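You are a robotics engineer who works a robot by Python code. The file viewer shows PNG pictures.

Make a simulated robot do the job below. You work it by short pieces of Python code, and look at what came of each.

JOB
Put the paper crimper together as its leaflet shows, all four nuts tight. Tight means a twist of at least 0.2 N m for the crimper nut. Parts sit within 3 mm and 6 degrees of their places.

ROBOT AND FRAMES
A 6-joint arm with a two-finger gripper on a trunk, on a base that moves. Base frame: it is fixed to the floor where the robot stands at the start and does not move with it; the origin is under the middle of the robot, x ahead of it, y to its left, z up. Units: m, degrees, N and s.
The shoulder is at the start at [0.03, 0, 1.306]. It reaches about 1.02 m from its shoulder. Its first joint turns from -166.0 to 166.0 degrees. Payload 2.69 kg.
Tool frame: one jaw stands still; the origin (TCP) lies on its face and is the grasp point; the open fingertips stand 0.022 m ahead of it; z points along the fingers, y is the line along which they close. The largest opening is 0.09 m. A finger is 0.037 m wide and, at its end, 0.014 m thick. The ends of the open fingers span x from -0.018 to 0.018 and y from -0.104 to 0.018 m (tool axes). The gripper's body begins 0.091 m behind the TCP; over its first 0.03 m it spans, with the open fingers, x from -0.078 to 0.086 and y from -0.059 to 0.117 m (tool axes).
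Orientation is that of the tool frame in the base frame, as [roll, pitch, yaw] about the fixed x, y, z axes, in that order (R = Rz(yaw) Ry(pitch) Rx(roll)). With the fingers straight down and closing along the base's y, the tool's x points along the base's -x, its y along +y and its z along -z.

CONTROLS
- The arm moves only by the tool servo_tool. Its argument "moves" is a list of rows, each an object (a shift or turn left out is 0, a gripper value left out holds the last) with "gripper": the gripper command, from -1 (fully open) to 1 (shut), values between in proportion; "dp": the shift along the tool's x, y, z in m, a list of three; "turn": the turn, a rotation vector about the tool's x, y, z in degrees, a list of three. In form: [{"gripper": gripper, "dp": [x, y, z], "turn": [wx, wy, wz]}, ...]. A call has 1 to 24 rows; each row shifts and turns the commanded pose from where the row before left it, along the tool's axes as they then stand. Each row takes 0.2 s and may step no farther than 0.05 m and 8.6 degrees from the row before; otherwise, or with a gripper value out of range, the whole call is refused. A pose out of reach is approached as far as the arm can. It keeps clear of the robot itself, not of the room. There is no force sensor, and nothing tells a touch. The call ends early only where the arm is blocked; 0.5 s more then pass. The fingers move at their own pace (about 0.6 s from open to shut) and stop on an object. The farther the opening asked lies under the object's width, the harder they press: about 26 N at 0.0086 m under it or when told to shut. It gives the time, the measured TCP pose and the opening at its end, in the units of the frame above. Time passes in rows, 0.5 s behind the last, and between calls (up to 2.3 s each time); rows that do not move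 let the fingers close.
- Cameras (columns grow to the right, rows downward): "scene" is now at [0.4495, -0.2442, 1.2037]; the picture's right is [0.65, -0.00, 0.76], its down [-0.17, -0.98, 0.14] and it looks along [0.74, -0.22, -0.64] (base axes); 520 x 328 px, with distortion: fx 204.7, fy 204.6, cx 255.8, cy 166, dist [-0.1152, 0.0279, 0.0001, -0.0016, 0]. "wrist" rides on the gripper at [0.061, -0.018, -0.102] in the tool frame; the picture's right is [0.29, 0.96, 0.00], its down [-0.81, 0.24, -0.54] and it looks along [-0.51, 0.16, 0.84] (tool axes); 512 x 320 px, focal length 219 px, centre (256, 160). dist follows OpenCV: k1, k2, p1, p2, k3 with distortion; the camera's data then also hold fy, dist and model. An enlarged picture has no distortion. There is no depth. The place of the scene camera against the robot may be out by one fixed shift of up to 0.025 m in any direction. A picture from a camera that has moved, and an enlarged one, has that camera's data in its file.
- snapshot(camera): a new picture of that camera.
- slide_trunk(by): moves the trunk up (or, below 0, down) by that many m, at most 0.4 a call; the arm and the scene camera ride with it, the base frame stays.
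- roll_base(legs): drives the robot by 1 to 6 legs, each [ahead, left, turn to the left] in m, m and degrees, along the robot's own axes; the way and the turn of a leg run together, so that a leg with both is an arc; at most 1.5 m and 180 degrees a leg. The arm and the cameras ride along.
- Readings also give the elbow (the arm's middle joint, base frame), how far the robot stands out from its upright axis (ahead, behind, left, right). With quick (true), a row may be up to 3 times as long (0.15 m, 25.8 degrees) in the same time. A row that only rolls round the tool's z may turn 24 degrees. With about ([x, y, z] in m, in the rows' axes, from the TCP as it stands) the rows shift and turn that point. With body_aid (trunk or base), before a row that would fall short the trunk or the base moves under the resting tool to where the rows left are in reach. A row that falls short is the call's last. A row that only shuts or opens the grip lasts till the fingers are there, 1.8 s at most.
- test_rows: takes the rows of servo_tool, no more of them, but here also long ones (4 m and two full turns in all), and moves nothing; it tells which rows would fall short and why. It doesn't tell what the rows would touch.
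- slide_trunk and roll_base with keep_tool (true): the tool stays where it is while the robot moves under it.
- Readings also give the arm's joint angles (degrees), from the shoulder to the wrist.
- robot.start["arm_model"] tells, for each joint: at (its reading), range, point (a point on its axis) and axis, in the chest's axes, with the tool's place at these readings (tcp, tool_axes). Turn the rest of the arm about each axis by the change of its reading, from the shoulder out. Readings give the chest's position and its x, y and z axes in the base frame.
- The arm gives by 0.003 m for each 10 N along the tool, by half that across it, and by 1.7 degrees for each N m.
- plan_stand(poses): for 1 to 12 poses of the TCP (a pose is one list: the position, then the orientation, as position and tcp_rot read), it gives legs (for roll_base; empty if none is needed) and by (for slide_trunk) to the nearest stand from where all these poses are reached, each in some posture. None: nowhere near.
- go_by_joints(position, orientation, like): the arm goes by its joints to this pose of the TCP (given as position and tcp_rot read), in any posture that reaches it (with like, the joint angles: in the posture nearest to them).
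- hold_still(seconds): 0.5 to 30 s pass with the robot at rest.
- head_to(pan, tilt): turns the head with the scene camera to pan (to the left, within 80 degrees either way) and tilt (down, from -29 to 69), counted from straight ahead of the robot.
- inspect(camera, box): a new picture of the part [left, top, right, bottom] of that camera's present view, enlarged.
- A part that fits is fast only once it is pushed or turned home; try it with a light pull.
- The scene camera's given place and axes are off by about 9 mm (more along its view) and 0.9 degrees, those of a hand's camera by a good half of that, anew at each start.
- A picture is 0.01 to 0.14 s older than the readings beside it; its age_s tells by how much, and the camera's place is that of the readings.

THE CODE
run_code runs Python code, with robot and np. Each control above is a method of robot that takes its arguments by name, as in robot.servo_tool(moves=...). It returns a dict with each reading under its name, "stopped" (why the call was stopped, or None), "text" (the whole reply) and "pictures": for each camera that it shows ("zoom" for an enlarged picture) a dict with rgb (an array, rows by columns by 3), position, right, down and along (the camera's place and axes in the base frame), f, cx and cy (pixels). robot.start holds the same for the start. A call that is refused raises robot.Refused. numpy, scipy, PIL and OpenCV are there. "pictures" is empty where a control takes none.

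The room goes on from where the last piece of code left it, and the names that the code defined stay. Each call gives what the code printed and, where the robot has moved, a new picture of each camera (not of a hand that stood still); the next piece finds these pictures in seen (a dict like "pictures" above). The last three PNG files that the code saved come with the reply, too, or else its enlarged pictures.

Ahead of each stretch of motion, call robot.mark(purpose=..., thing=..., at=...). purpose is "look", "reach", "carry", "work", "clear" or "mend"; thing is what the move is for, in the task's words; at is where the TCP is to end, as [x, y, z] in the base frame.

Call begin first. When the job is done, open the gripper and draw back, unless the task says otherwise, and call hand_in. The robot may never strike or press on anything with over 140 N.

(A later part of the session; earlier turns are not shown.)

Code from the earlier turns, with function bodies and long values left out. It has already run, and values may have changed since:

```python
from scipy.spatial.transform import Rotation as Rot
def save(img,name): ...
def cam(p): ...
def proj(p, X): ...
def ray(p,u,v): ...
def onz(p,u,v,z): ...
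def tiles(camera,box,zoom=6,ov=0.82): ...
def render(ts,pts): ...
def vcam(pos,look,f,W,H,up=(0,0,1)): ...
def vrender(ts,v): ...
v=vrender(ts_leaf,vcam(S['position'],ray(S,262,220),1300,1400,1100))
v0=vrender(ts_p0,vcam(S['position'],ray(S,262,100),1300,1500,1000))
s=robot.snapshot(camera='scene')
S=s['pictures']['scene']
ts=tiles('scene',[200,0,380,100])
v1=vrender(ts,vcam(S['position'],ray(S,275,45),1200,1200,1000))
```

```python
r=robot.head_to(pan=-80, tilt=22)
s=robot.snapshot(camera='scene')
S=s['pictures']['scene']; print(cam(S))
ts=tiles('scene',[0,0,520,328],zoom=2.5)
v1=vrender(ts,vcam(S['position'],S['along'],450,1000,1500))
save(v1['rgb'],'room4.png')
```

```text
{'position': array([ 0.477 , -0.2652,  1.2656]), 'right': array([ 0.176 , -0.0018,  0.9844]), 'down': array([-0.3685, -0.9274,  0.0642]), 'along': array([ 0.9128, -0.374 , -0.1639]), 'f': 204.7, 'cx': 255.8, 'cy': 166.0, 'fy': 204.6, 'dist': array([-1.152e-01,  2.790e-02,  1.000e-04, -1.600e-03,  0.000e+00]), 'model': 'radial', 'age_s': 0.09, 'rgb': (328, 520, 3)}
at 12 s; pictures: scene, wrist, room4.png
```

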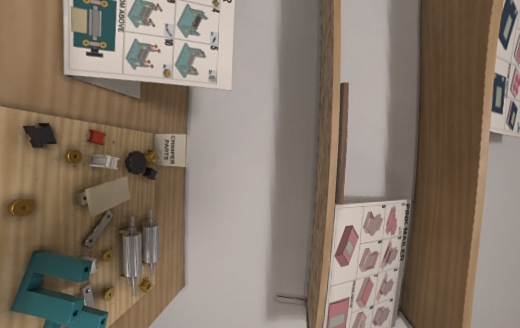

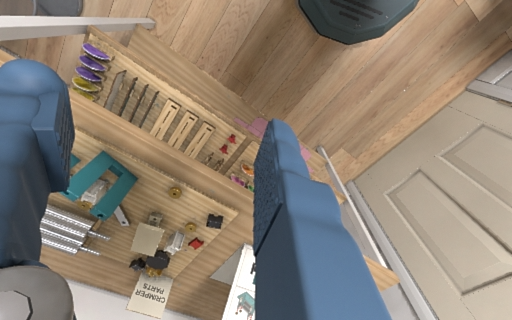

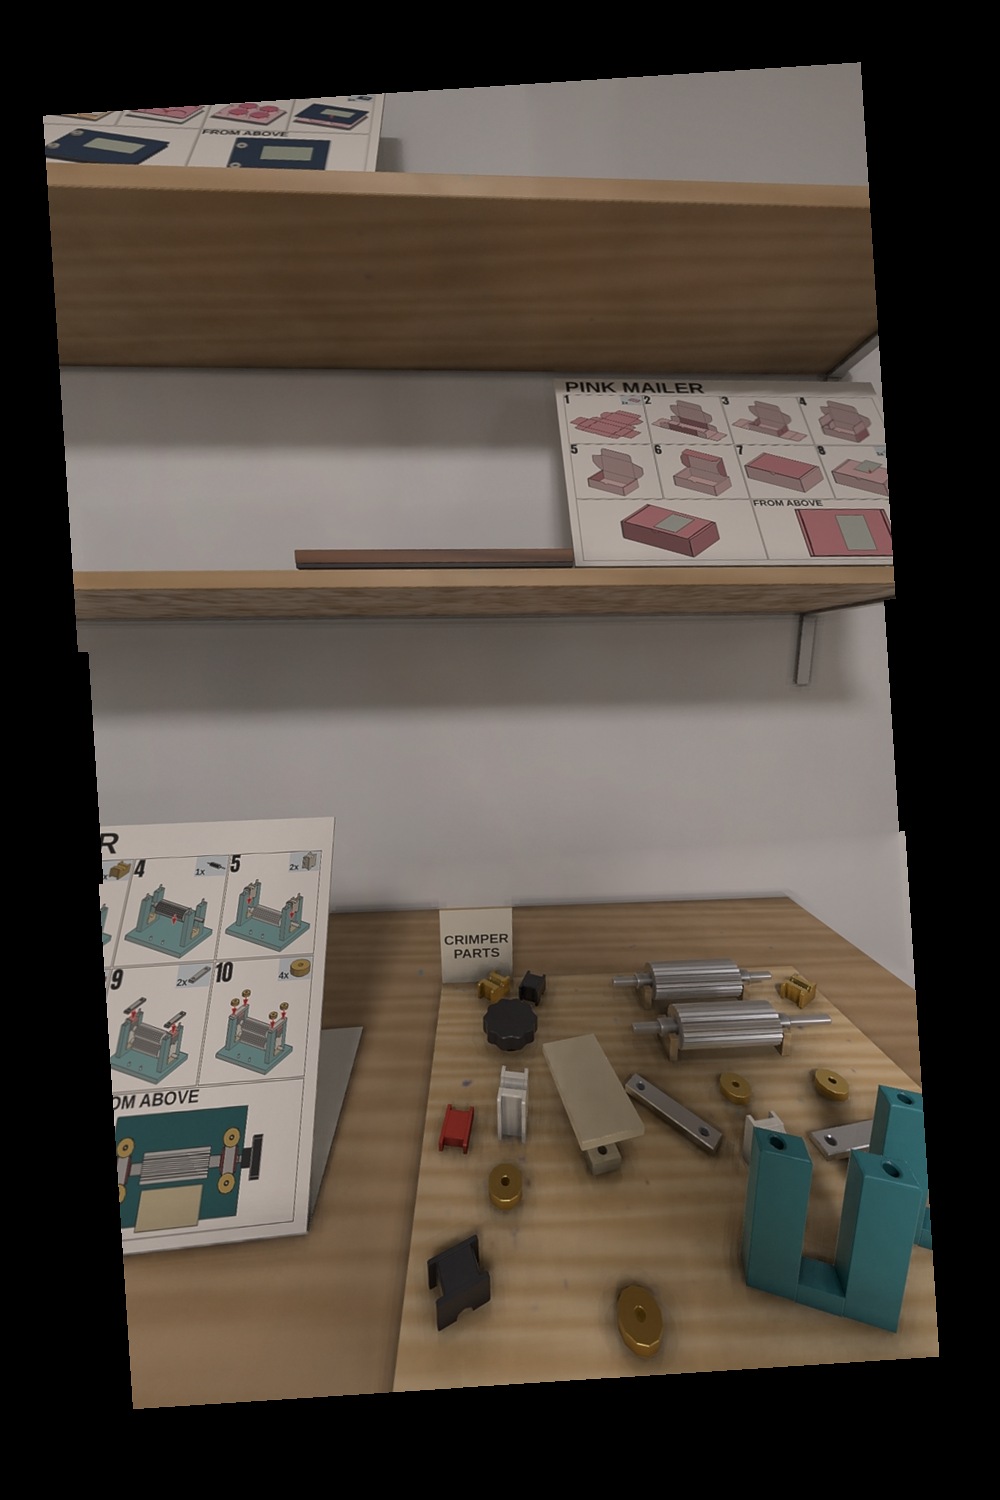

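```python
v_p1=v1
ts_p1=tiles('scene',[0,100,190,328])
v1=vrender(ts_p1,vcam(S['position'],ray(S,85,225),1100,1500,1000))
save(v1['rgb'],'parts1.png'); vp1=v1
Wc=robot.snapshot(camera='wrist')['pictures']['wrist']
ts_w0=tiles('wrist',[30,20,400,320],zoom=4)
v2=vrender(ts_w0,vcam(Wc['position'],ray(Wc,200,190),750,1600,1200))
save(v2['rgb'],'wrist0.png'); vw0=v2
```

```text
at 12 s; pictures: parts1.png, wrist0.png
```

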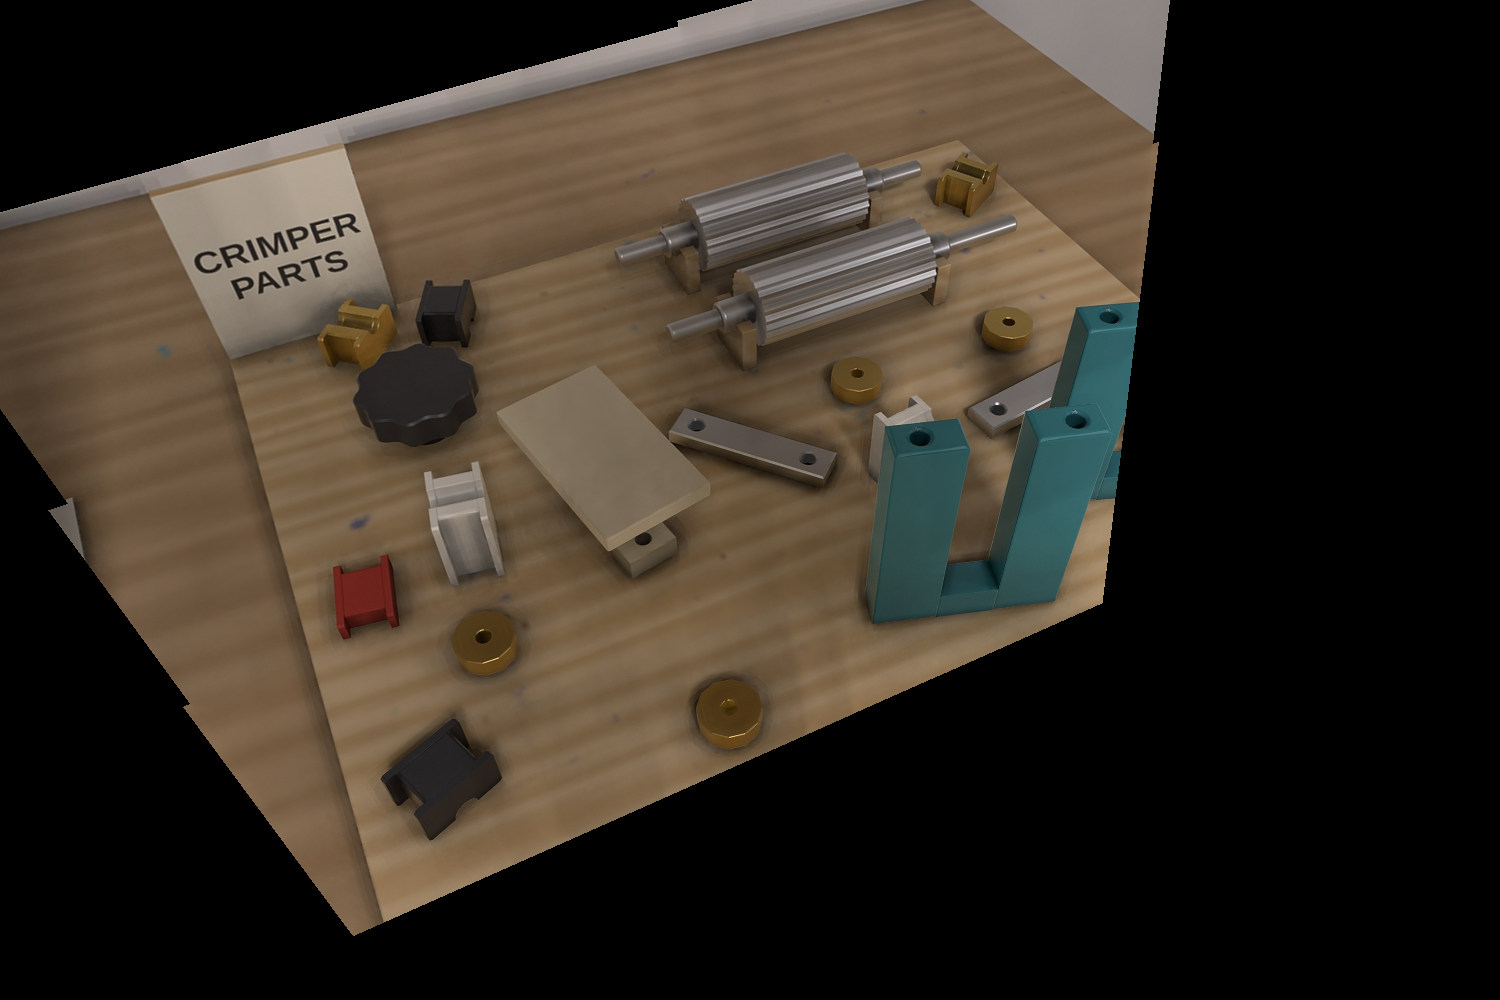

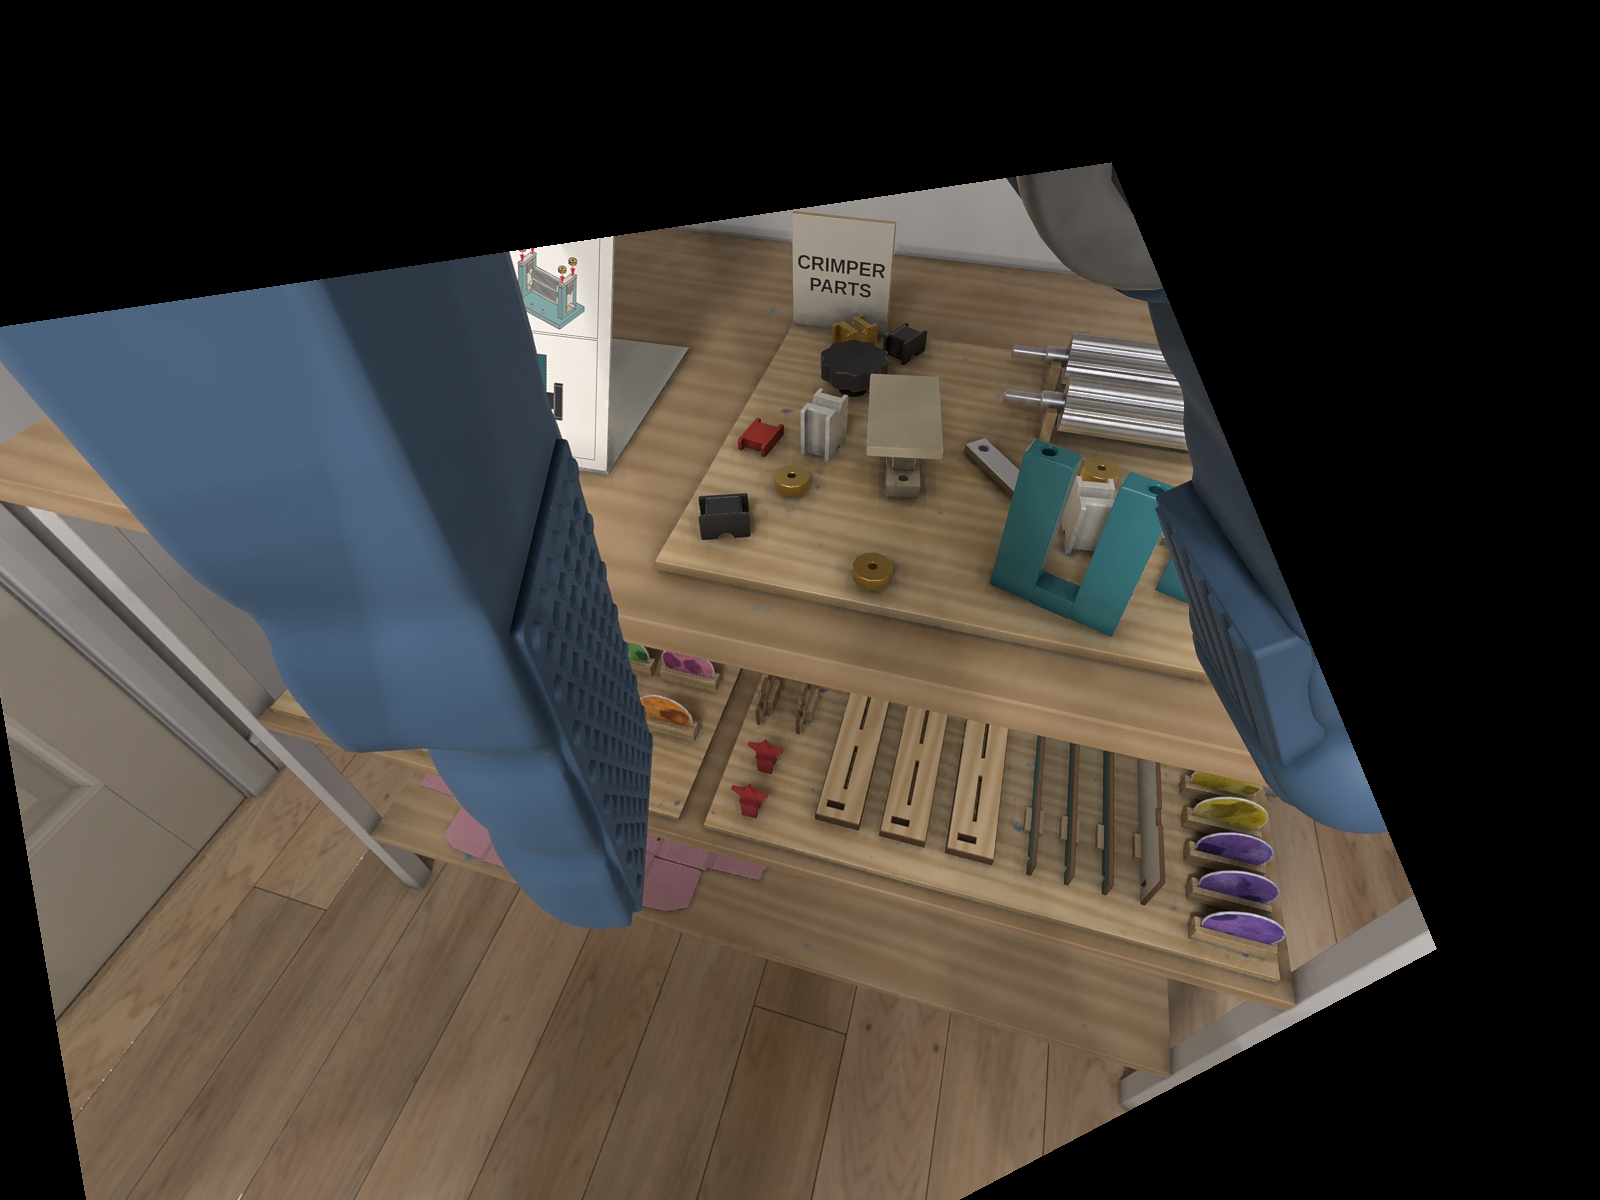

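```python
def tri(obs):
    A=np.zeros((3,3)); b=np.zeros(3); L=[]
    for p,u,v in obs:
        d=ray(p,u,v); M=np.eye(3)-np.outer(d,d); A+=M; b+=M@p['position']; L.append((M,p['position']))
    X=np.linalg.solve(A,b)
    return X,[round(float(np.linalg.norm(M@(X-c)))*1000,1) for M,c in L]
np.set_printoptions(precision=4,suppress=True,linewidth=160)
for n,a,b,c in [('nutA',(662,762),(729,707),(872,567)),('nutB',(396,627),(483,637),(792,476)),('fr1',(946,436),(920,438),(1049,452)),('corner',(238,301),(231,359),(794,325)),('strap',(730,439),(696,426),(983,449)),('tablehole',(622,551),(643,539),(903,479))]:
    print(n,tri([(v0,*a),(vp1,*b)]),tri([(v0,*a),(vp1,*b),(vw0,*c)]))
```

```text
nutA (array([ 0.6279, -0.4089,  0.9134]), [3.2, 3.2]) (array([ 0.6555, -0.4292,  0.8577]), [9.2, 6.5, 5.7])
nutB (array([ 0.7197, -0.3661,  0.91  ]), [3.5, 3.5]) (array([ 0.7586, -0.3788,  0.8587]), [9.7, 5.8, 5.8])
fr1 (array([ 0.617 , -0.4903,  1.0014]), [3.3, 3.3]) (array([ 0.6434, -0.5251,  0.9596]), [9.7, 6.1, 6.0])
corner (array([ 0.951 , -0.3818,  0.9002]), [5.1, 5.1]) (array([ 1.0281, -0.3983,  0.844 ]), [11.6, 7.0, 7.9])
strap (array([ 0.7439, -0.5039,  0.9098]), [4.1, 4.1]) (array([ 0.7911, -0.5408,  0.8525]), [10.5, 6.9, 6.7])
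tablehole (array([ 0.7099, -0.4408,  0.9126]), [3.7, 3.7]) (array([ 0.7499, -0.4661,  0.858 ]), [9.9, 6.5, 6.2])
at 12 s; pictures: none, as the robot has not moved
```

```python
for n,uv,z in [('leg L',(420,888),0),('door bot',(250,797),0),('door bot2',(57,1020),0),('leg R',(1130,1110),0),('table front L',(0,478),0.845),('table front R',(1240,745),0.845),('board c',(657,562),0.855),('board f',(1195,672),0.855),('leaf bot',(607,471),0.845),('wall',(720,232),0.845),('wall',(1070,272),0.845)]:
    print(n,onz(vw0,*uv,z))
print(onz(v,1030,1019,0.845),onz(v,126,714,0.845))
```

```text
leg L [0.8075 0.2327 0.    ]
door bot [0.9966 0.5768 0.    ]
door bot2 [0.6507 0.7117 0.    ]
leg R [ 0.423  -0.8127  0.    ]
table front L [0.813  0.2528 0.845 ]
table front R [ 0.499  -0.6241  0.845 ]
board c [ 0.6666 -0.2796  0.855 ]
board f [ 0.5453 -0.6135  0.855 ]
leaf bot [ 0.7846 -0.232   0.845 ]
wall [ 1.2468 -0.3259  0.845 ]
wall [ 1.1068 -0.7199  0.845 ]
[ 0.8087 -0.2434  0.845 ] [0.9447 0.1988 0.845 ]
at 12 s; pictures: none, as the robot has not moved
```

```python
r3=vcam([0.2643,-0.1572,1.2385],[-0.7611,0.4806,-0.4356],300,900,1000)
nrm=np.array([np.cos(np.radians(-19.7)),np.sin(np.radians(-19.7))]); tng=np.array([-nrm[1],nrm[0]])
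for n,uv,z in [('leg',(648,690),0),('doorframe',(722,762),0),('top corner',(724,505),0.845),('top front',(655,512),0.845),('top back',(670,477),0.845)]:
    X=onz(r3,*uv,z); print(n,X, X[:2]@nrm, X[:2]@tng)
r2=vcam([0.2256,-0.2493,1.2547],[-0.9336,-0.2575,-0.2493],300,900,1000)
for n,uv,z in [('cab foot',(545,626),0),('desk leg',(489,634),0),('corner',(462,568),0)]:
    X=onz(r2,*uv,z); print(n,X, X[:2]@nrm, X[:2]@tng)
```

```text
leg [0.0482 0.9405 0.    ] -0.27162532866397127 0.9017140566225925
doorframe [0.3096 0.9012 0.    ] -0.012362900711211558 0.9528449499222463
top corner [0.0309 0.9335 0.845 ] -0.2856272146278996 0.8892678019415421
top front [-0.054   0.7181  0.845 ] -0.29295456839964734 0.6578869198391779
top back [-0.1627  1.0434  0.845 ] -0.5049011801748415 0.9274811905417428
cab foot [-1.5279 -0.1047  0.    ] -1.403183243884411 -0.6136010010366654
desk leg [-1.3584 -0.438   0.    ] -1.131201329685871 -0.8702915480258954
corner [-2.1557 -0.795   0.    ] -1.761502424330329 -1.4751712134670794
at 12 s; pictures: none, as the robot has not moved
```

```python
robot.mark(purpose='look', thing='crimper base', at=[0.07,0.476,1.125])
r=robot.roll_base(legs=[[0,0,125]])
print(r['text'])
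r=robot.head_to(pan=-65, tilt=-20)
s=robot.snapshot(camera='scene')
S=s['pictures']['scene']; print(cam(S))
ts=tiles('scene',[0,0,520,328],zoom=2.5)
v1=vrender(ts,vcam(S['position'],S['along'],450,1100,1500))
save(v1['rgb'],'room5.png')
```

```text
t: 17.6
position: [0.0565, 0.479, 1.1245]
tcp_rot: [179.9, -0.1, -53.6]
opening: 0.0903
joint angles: [45.9, 26.1, 0.0, 119.6, -0.1, 34.2, -45.8]
elbow: [0.0175, 0.2335, 1.6524]
trunk travel left (down, up): [-0.374, 0.166]
robot x, y, heading: [0.0011, -0.0027, 126.7]
stands out: [0.449, 0.27, 0.27, 0.437]
chest position: [0.0008, 0.0028, 1.3059]
chest axes: [[-0.5932, 0.8051, -0.0022], [-0.8051, -0.5932, 0.0016], [0.0, 0.0027, 1.0]]
head pan, tilt: [-80.0, 22.0]
{'position': array([-0.1283,  0.4668,  1.2411]), 'right': array([-0.2494,  0.3417,  0.9061]), 'down': array([ 0.5723,  0.8068, -0.1467]), 'along': array([-0.7812,  0.482 , -0.3968]), 'f': 204.7, 'cx': 255.8, 'cy': 166.0, 'fy': 204.6, 'dist': array([-0.1152,  0.0279,  0.0001, -0.0016,  0.    ]), 'model': 'radial', 'age_s': 0.095, 'rgb': (328, 520, 3)}
at 19 s; pictures: scene, wrist, room5.png
```

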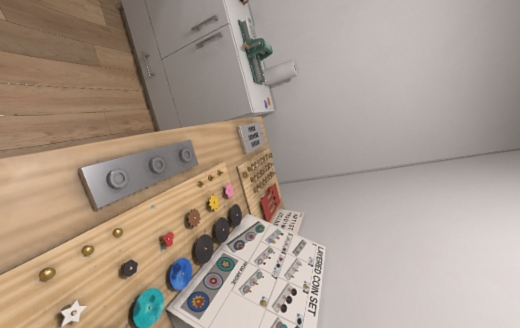

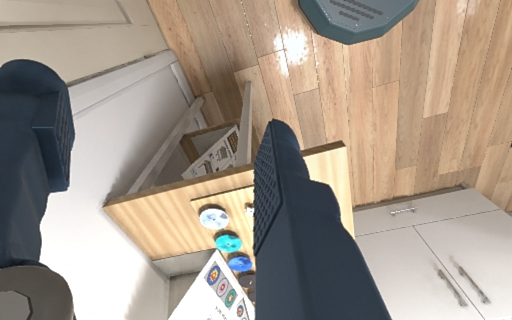

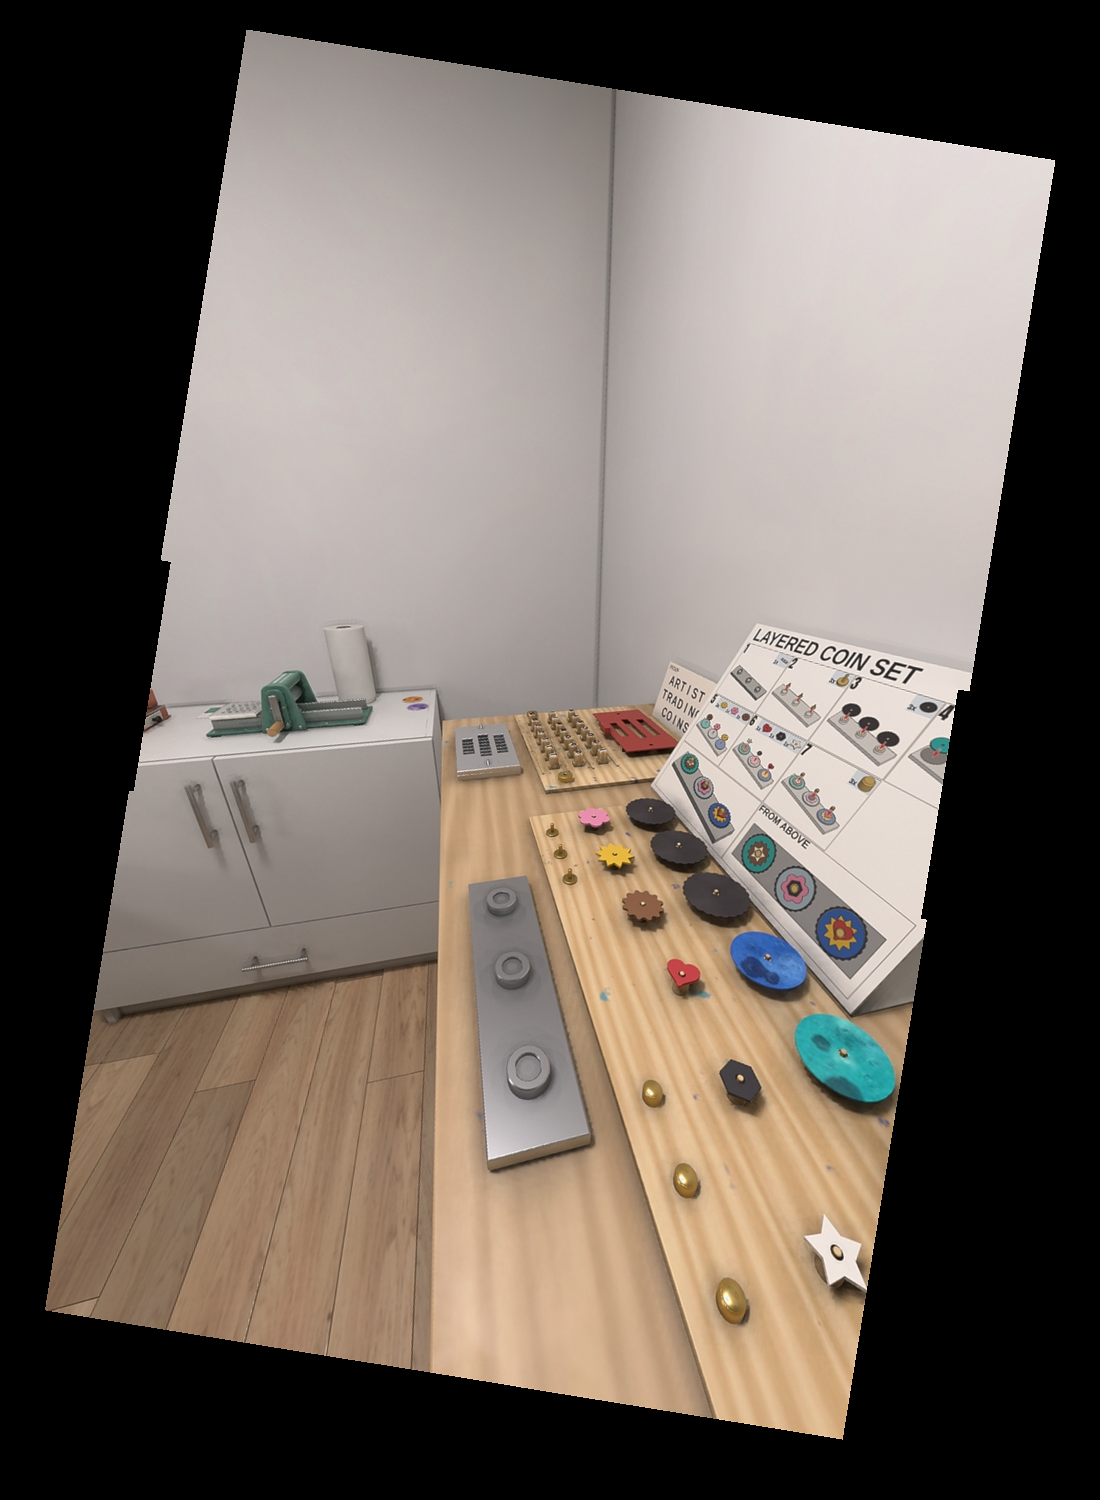

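```python
ts=tiles('wrist',[150,70,300,200],zoom=5)
Wc=ts[0]
v2=vrender(ts,vcam(Wc['position'],ray(seen['wrist'],215,150),1100,900,900))
save(v2['rgb'],'under2.png')
r=robot.head_to(pan=75, tilt=50)
s=robot.snapshot(camera='scene')
S=s['pictures']['scene']; print(cam(S))
ts=tiles('scene',[0,0,520,328],zoom=2.5)
v1=vrender(ts,vcam(S['position'],S['along'],450,1200,1500))
save(v1['rgb'],'room6.png')
```

```text
{'position': array([0.1097, 0.3949, 1.2619]), 'right': array([-0.1538,  0.206 , -0.9664]), 'down': array([0.0803, 0.9774, 0.1956]), 'along': array([ 0.9848, -0.0475, -0.1669]), 'f': 204.7, 'cx': 255.8, 'cy': 166.0, 'fy': 204.6, 'dist': array([-0.1152,  0.0279,  0.0001, -0.0016,  0.    ]), 'model': 'radial', 'age_s': 0.085, 'rgb': (328, 520, 3)}
at 22 s; pictures: scene, wrist, under2.png, room6.png
```

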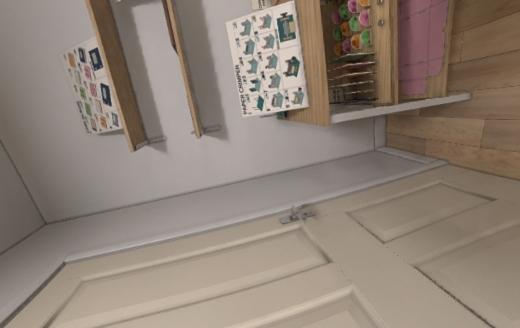

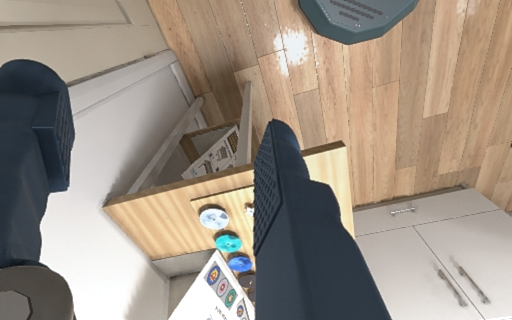

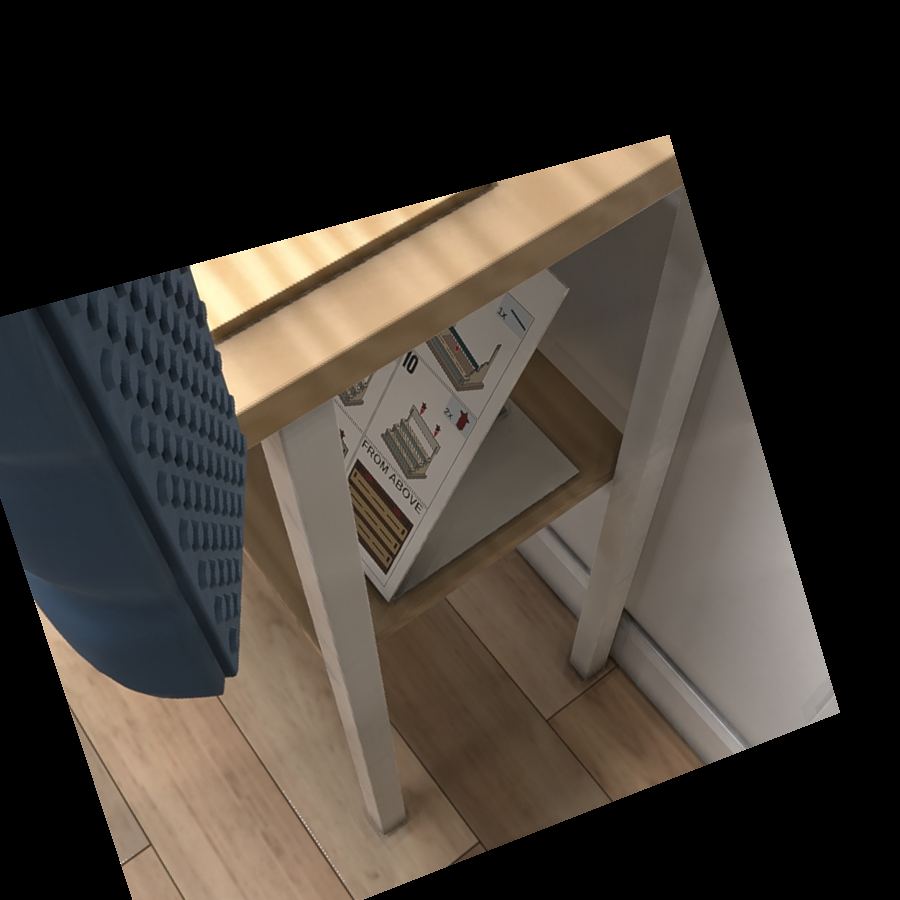

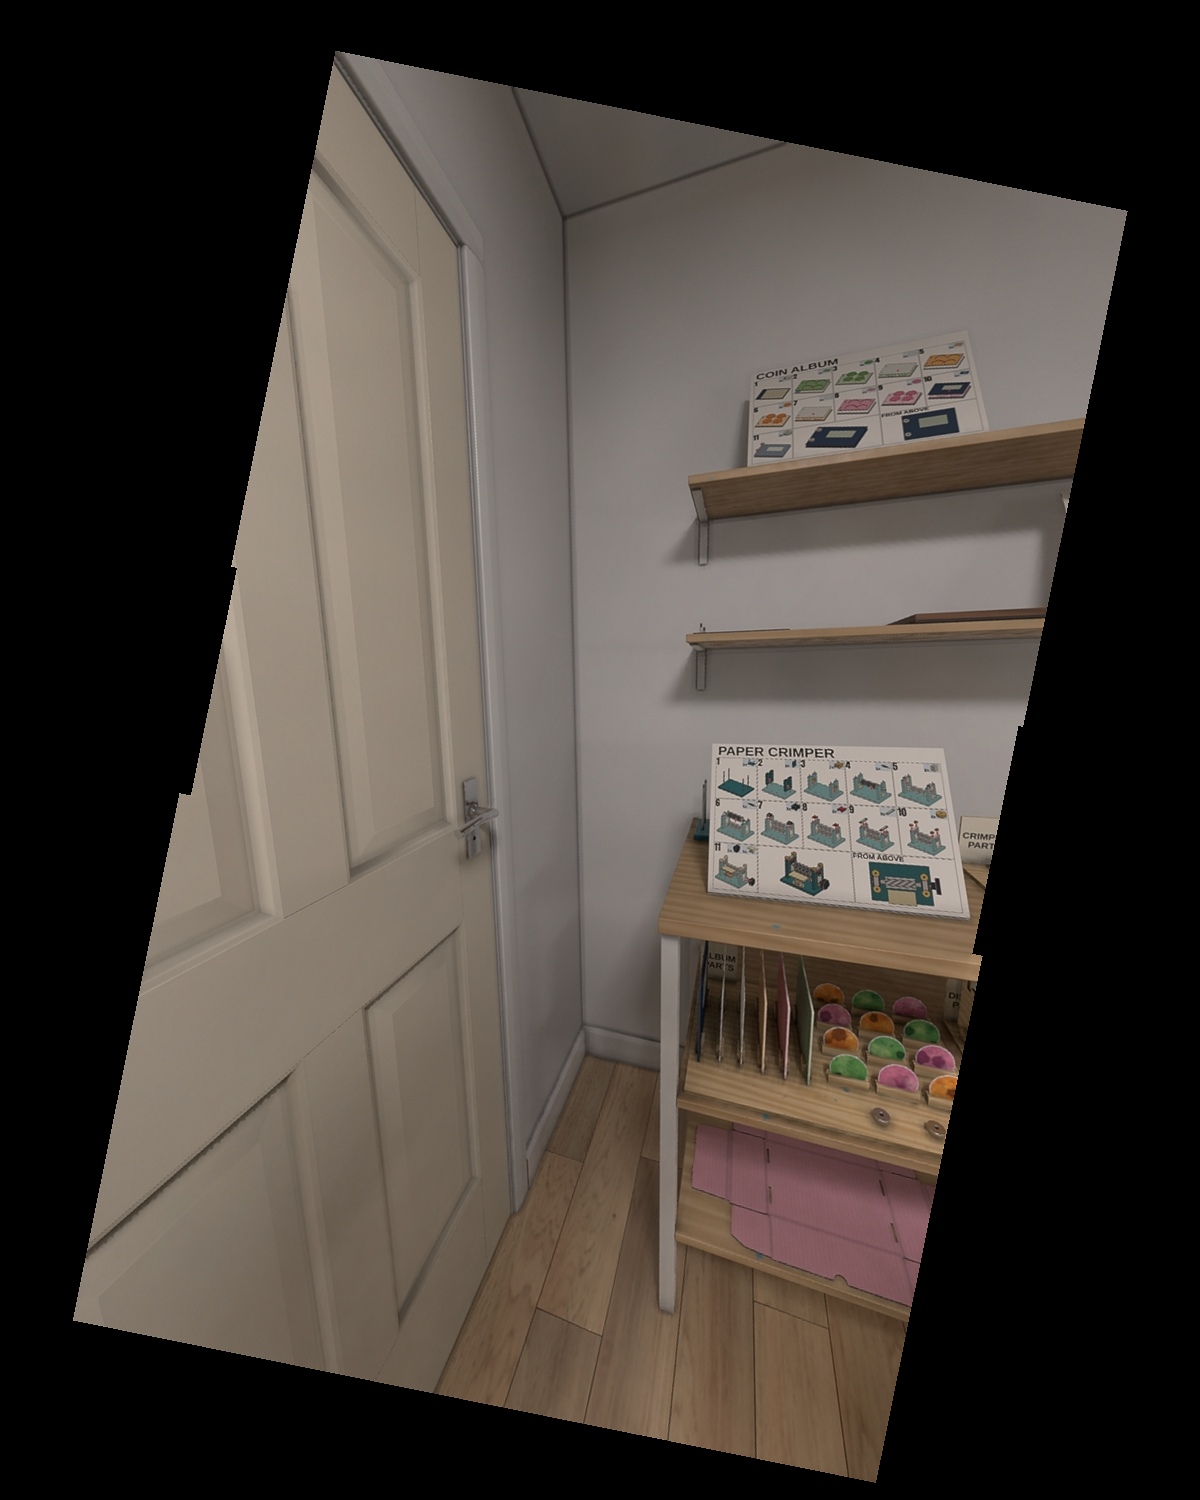

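```python
v_r6=v1
ts=tiles('scene',[170,0,340,150])
v2=vrender(ts,vcam(S['position'],ray(S,262,85),1500,1300,1000))
save(v2['rgb'],'base0.png'); vb0=v2
```

```text
at 22 s; pictures: base0.png
```

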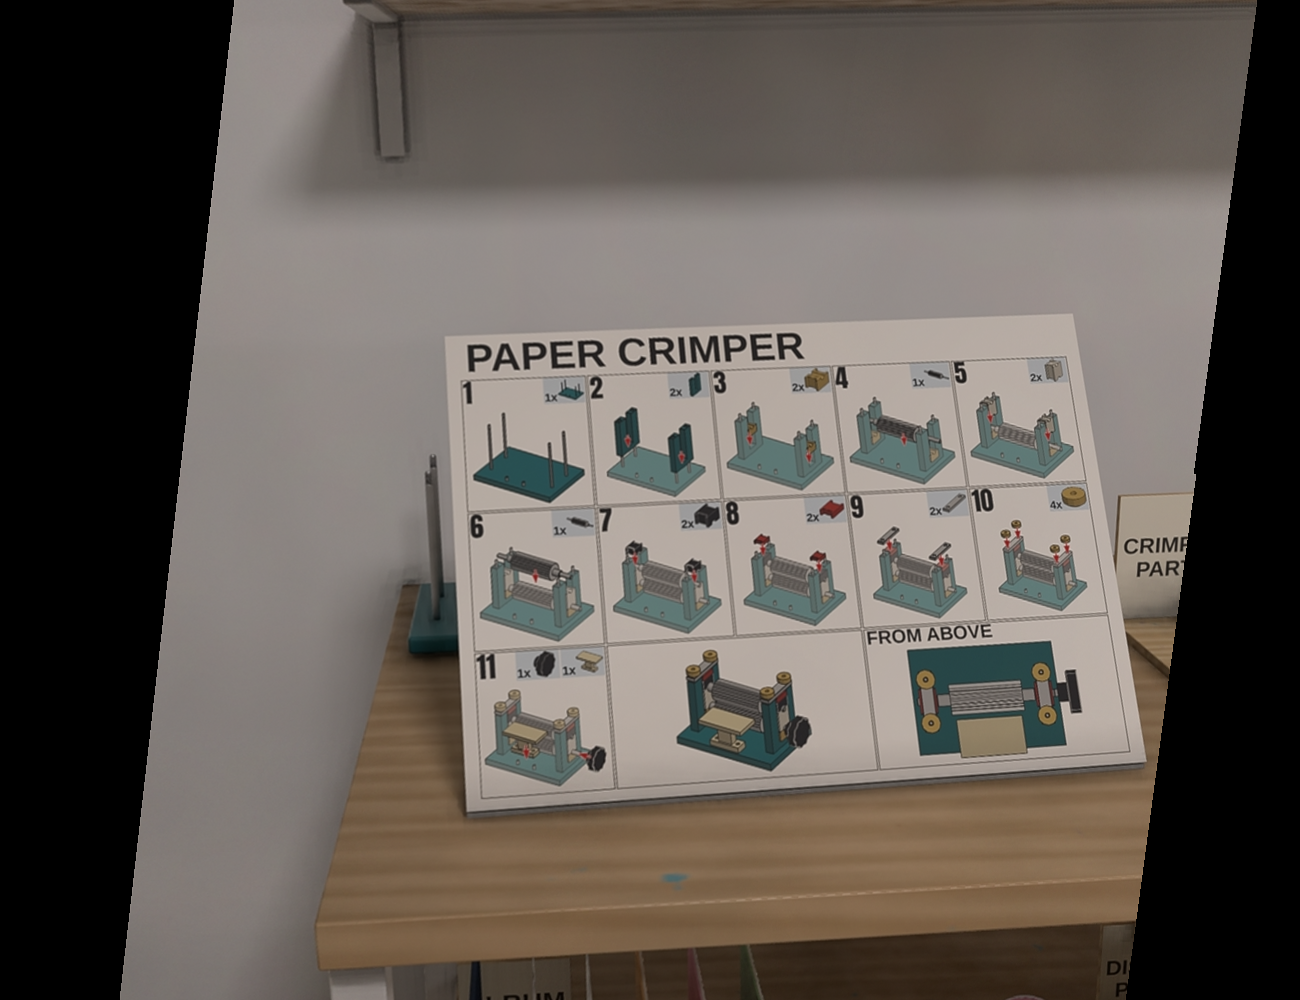

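```python
def B(X): return np.array([X[:2]@nrm, X[:2]@tng, X[2]])
for n,a,b in [('TL',(251,76),(445,336)),('TR',(1219,153),(1073,314)),('BR',(1030,1019),(1145,762)),('BL',(126,714),(467,812)),('speck',(166,922),(675,878))]:
    X,e=tri([(v,*a),(vb0,*b)]); print(n,B(X),e)
Sl=dict(position=np.array([0.4454,-0.1694,1.2335]),right=np.array([0.5028,-0.0015,0.8644]),down=np.array([0.3242,-0.9267,-0.1902]),along=np.array([0.8013,0.3759,-0.4654]),f=204.7,cx=255.8,cy=166.,fy=204.6,dist=S['dist'])
for n,a,b in [('shelf FL bottom',(399,135),(687,643)),('bracket bottom',(371,183),(701,690)),('bench FL',(215,97),(659,922))]:
    X,e=tri([(Sl,*a),(v_r6,*b)]); print(n,B(X),e)
for n,uv,z in [('base FL bottom',(410,652),0.85),('bench back L',(402,588),0.85),('bench FL',(316,925),0.85),('base back top',(420,585),0.865)]:
    print(n,B(onz(vb0,*uv,z)))
```

```text
TL [0.9254 0.4569 1.132 ] [12.9, 12.9]
TR [0.9396 0.0433 1.1366] [10.4, 10.4]
BR [0.8069 0.0331 0.8716] [10.2, 10.2]
BL [0.7835 0.4507 0.8719] [13.0, 13.0]
speck [0.7023 0.3373 0.8662] [11.5, 11.5]
shelf FL bottom [1.0087 0.5199 1.3447] [15.4, 15.4]
bracket bottom [1.2215 0.5031 1.2358] [17.1, 17.1]
bench FL [0.6725 0.5223 0.8606] [12.8, 12.8]
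base FL bottom [1.0778 0.4995 0.85  ]
bench back L [1.239  0.5172 0.85  ]
bench FL [0.678 0.521 0.85 ]
base back top [1.1997 0.4986 0.865 ]
at 22 s; pictures: none, as the robot has not moved
```

```python
N3=np.array([nrm[0],nrm[1],0]); T3=np.array([tng[0],tng[1],0]); Z3=np.array([0,0,1.])
RB=np.stack([N3,T3,Z3],1)   # bench axes in base frame
def Wd(b): return RB@np.asarray(b,float)
def Bn(x): return RB.T@np.asarray(x,float)
robot.mark(purpose='reach', thing='crimper base', at=list(map(float,Wd([0.65,0.0,1.125]))))
r=robot.roll_base(legs=[[0,0,-144.6],[0.28,0.33,0]])
print(r['text']); last=r
r=robot.head_to(pan=-60, tilt=0); last=r
print(Bn([*r['robot x, y, heading'][:2],0]), Bn(r['position']))
```

```text
t: 30.6
position: [0.6003, -0.1956, 1.1245]
tcp_rot: [179.9, -0.1, 162.0]
opening: 0.0903
joint angles: [45.8, 26.1, 0.0, 119.6, 0.0, 34.3, -45.9]
elbow: [0.4911, 0.0272, 1.6499]
trunk travel left (down, up): [-0.374, 0.166]
robot x, y, heading: [0.3664, 0.2272, -17.9]
stands out: [0.414, 0.27, 0.27, 0.437]
chest position: [0.3709, 0.2253, 1.3048]
chest axes: [[0.9507, -0.3102, -0.0022], [0.3102, 0.9507, 0.0016], [0.0016, -0.0022, 1.0]]
head pan, tilt: [75.0, 49.9]
[0.2683 0.3373 0.    ] [0.6307 0.0178 1.1245]
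at 33 s; pictures: scene, wrist
```

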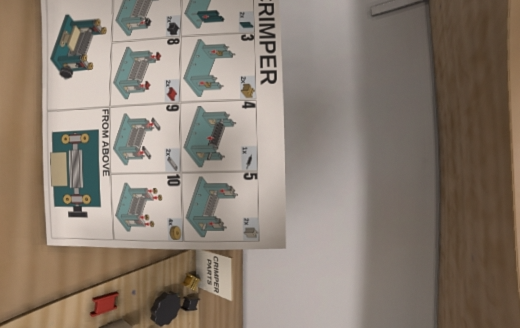

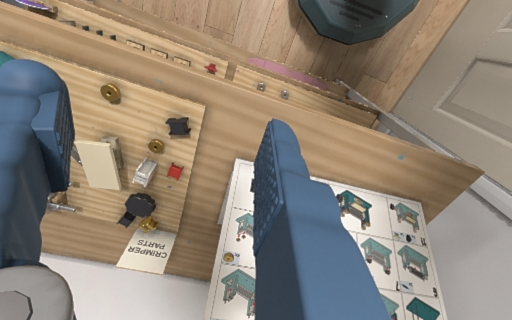

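```python
S=seen['scene']; print(cam(S))
ts_leaf2=tiles('scene',[40,0,290,252])
vl2=vrender(ts_leaf2,vcam(S['position'],ray(S,165,125),1200,1700,1500))
save(vl2['rgb'],'leaf2.png')
```

```text
{'position': array([ 0.74  , -0.1202,  1.2241]), 'right': array([ 0.4764, -0.1571,  0.8651]), 'down': array([-0.3108, -0.9505, -0.0015]), 'along': array([ 0.8225, -0.2681, -0.5017]), 'f': 204.7, 'cx': 255.8, 'cy': 166.0, 'fy': 204.6, 'dist': array([-0.1152,  0.0279,  0.0001, -0.0016,  0.    ]), 'model': 'radial', 'age_s': 0.098, 'rgb': (328, 520, 3)}
at 33 s; pictures: leaf2.png
```

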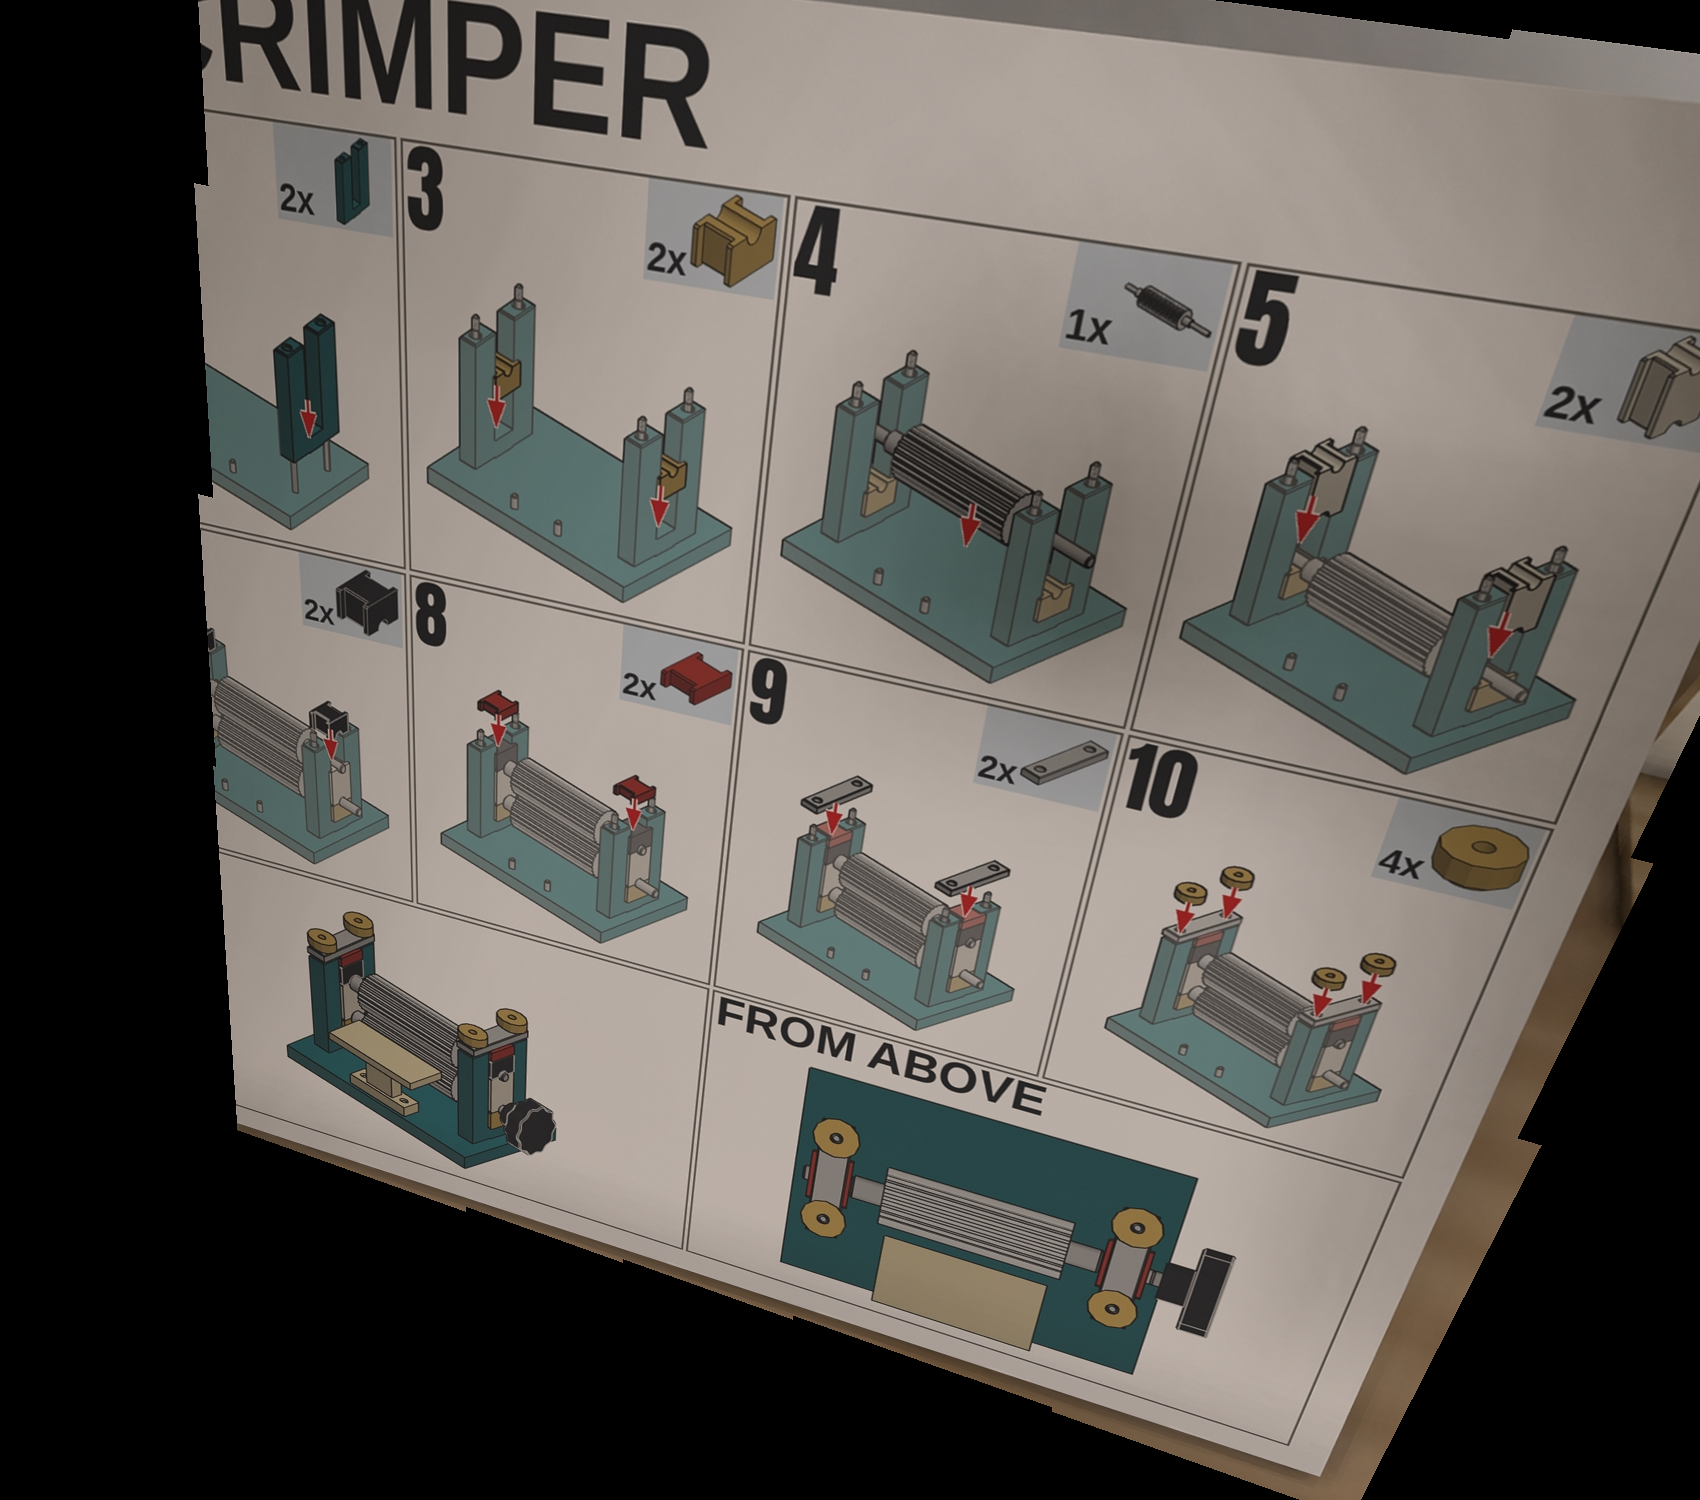

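```python
from scipy.spatial.transform import Slerp
def rpy2R(a): return Rot.from_euler('xyz',a,degrees=True).as_matrix()
def Rz(a): return Rot.from_euler('z',a,degrees=True).as_matrix()
def Ry(a): return Rot.from_euler('y',a,degrees=True).as_matrix()
def Rx(a): return Rot.from_euler('x',a,degrees=True).as_matrix()
R0=np.diag([-1.,1,-1])
def pose(r=None):
    r=r or last
    return Bn(r['position']), RB.T@rpy2R(r['tcp_rot'])
def ang(Ra,Rb): return np.degrees(np.linalg.norm(Rot.from_matrix(Ra.T@Rb).as_rotvec()))
def mkrows(wps,start=None,vmax=0.042,wmax=8.0,rollmax=20.,g=None,blend=0.04,nmin=1,ease=True):
    """wps: list of (p,R) in bench frame -> rows along a rounded, eased path"""
    p0,Rr=start or pose()
    P=[np.array(p0,float)]+[np.array(w[0],float) for w in wps]; Rs=[Rr]+[w[1] for w in wps]
    L=[max(np.linalg.norm(P[i+1]-P[i])/vmax,ang(Rs[i],Rs[i+1])/wmax,1e-6) for i in range(len(wps))]
    s=np.r_[0,np.cumsum(L)]; sl=Slerp(s,Rot.from_matrix(np.array(Rs))); P=np.array(P)
    def lin(u): return np.array([np.interp(u,s,P[:,k]) for k in range(3)])
    def pos(u):
        for i in range(1,len(s)-1):
            b0=min(0.45,blend/max(np.linalg.norm(P[i]-P[i-1]),1e-9))*L[i-1]; b1=min(0.45,blend/max(np.linalg.norm(P[i+1]-P[i]),1e-9))*L[i]
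            if s[i]-b0<u<s[i]+b1:
                q=(u-(s[i]-b0))/(b0+b1)
                return (1-q)**2*lin(s[i]-b0)+2*q*(1-q)*P[i]+q*q*lin(s[i]+b1)
        return lin(u)
    n=max(nmin,int(np.ceil(s[-1]+(1.0 if ease and s[-1]>0.6 else 0))))
    w=np.ones(n)
    if ease and n>=3: w[0]=0.55; w[-1]=0.45
    elif ease and n==2: w[-1]=0.7
    us=np.minimum(np.cumsum(w)/w.sum()*s[-1],s[-1])
    rows=[]; pc,Rc=P[0],Rs[0]; path=[]
    for u in us:
        p=pos(u); R=sl(u).as_matrix()
        row={'dp':[float(x) for x in Rc.T@(p-pc)],'turn':[float(x) for x in np.degrees(Rot.from_matrix(Rc.T@R).as_rotvec())]}
        if g is not None: row['gripper']=float(g)
        rows.append(row); pc,Rc=p,R; path.append((p,R))
    return rows,path
LOG=[]
def run(rows,**kw):
    global last
    k=int(np.ceil(len(rows)/24)); m=int(np.ceil(len(rows)/k))
    for i in range(0,len(rows),m):
        r=robot.servo_tool(moves=rows[i:i+m],**kw); last=r; LOG.append({a:b for a,b in r.items() if a!='pictures'})
        if r['stopped']: print('STOPPED',r['stopped']); break
    return r
def report(tp=None,tR=None):
    p,R=pose()
    s='p %s open %.4f J %s'%(p,last['opening'],last['joint angles'])
    if tp is not None: s+=' err mm %s rot %s'%(np.round((p-tp)*1000,1),np.round(np.degrees(Rot.from_matrix(R@tR.T).as_rotvec()),2))
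    print(s)
def mark(purpose,thing,p): robot.mark(purpose=purpose,thing=thing,at=[float(x) for x in Wd(p)])
wps=[([0.66,0.10,1.21],R0),([0.85,0.28,1.225],R0)]
rows,path=mkrows(wps)
print(robot.test_rows(moves=rows)['text'])
mark('reach','crimper base',wps[-1][0])
last=robot.head_to(pan=-32,tilt=0)
r=run(rows); print(r['text']); report(*wps[-1])
for c in r['pictures']: print(c,Bn(r['pictures'][c]['position']),Bn(r['pictures'][c]['along']))
```

```text
every row is in reach
t: 37.9
position: [0.8939, -0.0196, 1.2262]
tcp_rot: [-179.8, -0.1, 160.3]
opening: 0.0903
joint angles: [7.5, 26.7, 0.0, 98.4, -0.2, 54.8, -5.8]
elbow: [0.5934, 0.1227, 1.6481]
joints allow a turn about the tool's z of: [170.0, -160.0]
trunk travel left (down, up): [-0.374, 0.166]
robot x, y, heading: [0.3663, 0.2271, -17.9]
stands out: [0.661, 0.27, 0.27, 0.27]
chest position: [0.372, 0.2274, 1.305]
chest axes: [[0.9507, -0.3102, -0.003], [0.3102, 0.9507, 0.0004], [0.0028, -0.0013, 1.0]]
head pan, tilt: [-32.1, 0.0]
p [0.8482 0.2829 1.2262] open 0.0903 J [7.5, 26.7, 0.0, 98.4, -0.2, 54.8, -5.8] err mm [-1.8  2.9  1.2] rot [-0.2  0.1  0. ]
at 38 s; pictures: scene, wrist
```

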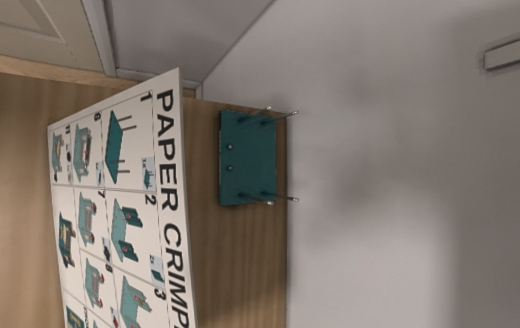

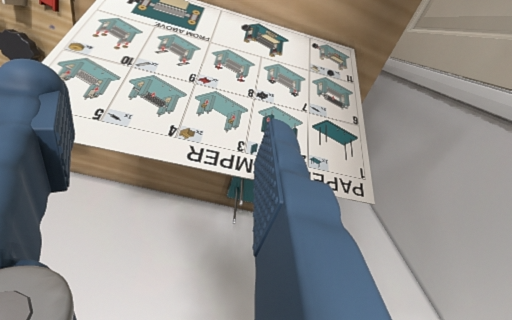

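```python
S=seen['scene']; print(cam(S))
def intool(pic,r):
    R=rpy2R(r['tcp_rot']); return R.T@(pic['position']-np.array(r['position'])), R.T@np.stack([pic['right'],pic['down'],pic['along']],1)
print(intool(S,last))
print(intool(robot.start['pictures']['scene'],robot.start))
print(intool(seen['wrist'],last))
print(intool(robot.start['pictures']['wrist'],robot.start))
ts_b1=tiles('scene',[170,80,320,230])
vb1=vrender(ts_b1,vcam(S['position'],ray(S,250,158),1800,1400,1200))
save(vb1['rgb'],'base1.png')
```

```text
{'position': array([0.996 , 0.066 , 1.2811]), 'right': array([ 0.7988, -0.2841,  0.5302]), 'down': array([-0.3371, -0.9415,  0.0035]), 'along': array([ 0.4982, -0.1815, -0.8478]), 'f': 204.7, 'cx': 255.8, 'cy': 166.0, 'fy': 204.6, 'dist': array([-0.1152,  0.0279,  0.0001, -0.0016,  0.    ]), 'model': 'radial', 'age_s': 0.082, 'rgb': (328, 520, 3)}
(array([-0.0672,  0.1148, -0.0554]), array([[-0.8469,  0.    , -0.5317],
       [-0.0001, -1.    ,  0.    ],
       [-0.5317, -0.    ,  0.8469]]))
(array([-0.0984,  0.0852, -0.0789]), array([[-0.6501,  0.1688, -0.7409],
       [-0.0006, -0.9751, -0.2216],
       [-0.7598, -0.1436,  0.634 ]]))
(array([ 0.0621, -0.0192, -0.1022]), array([[ 0.2896, -0.8081, -0.5129],
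       [ 0.9572,  0.2439,  0.1559],
       [-0.0008, -0.5361,  0.8441]]))
(array([ 0.0622, -0.021 , -0.1015]), array([[ 0.2891, -0.8083, -0.513 ],
       [ 0.9573,  0.2429,  0.1568],
       [-0.0021, -0.5364,  0.8439]]))
at 38 s; pictures: base1.png
```

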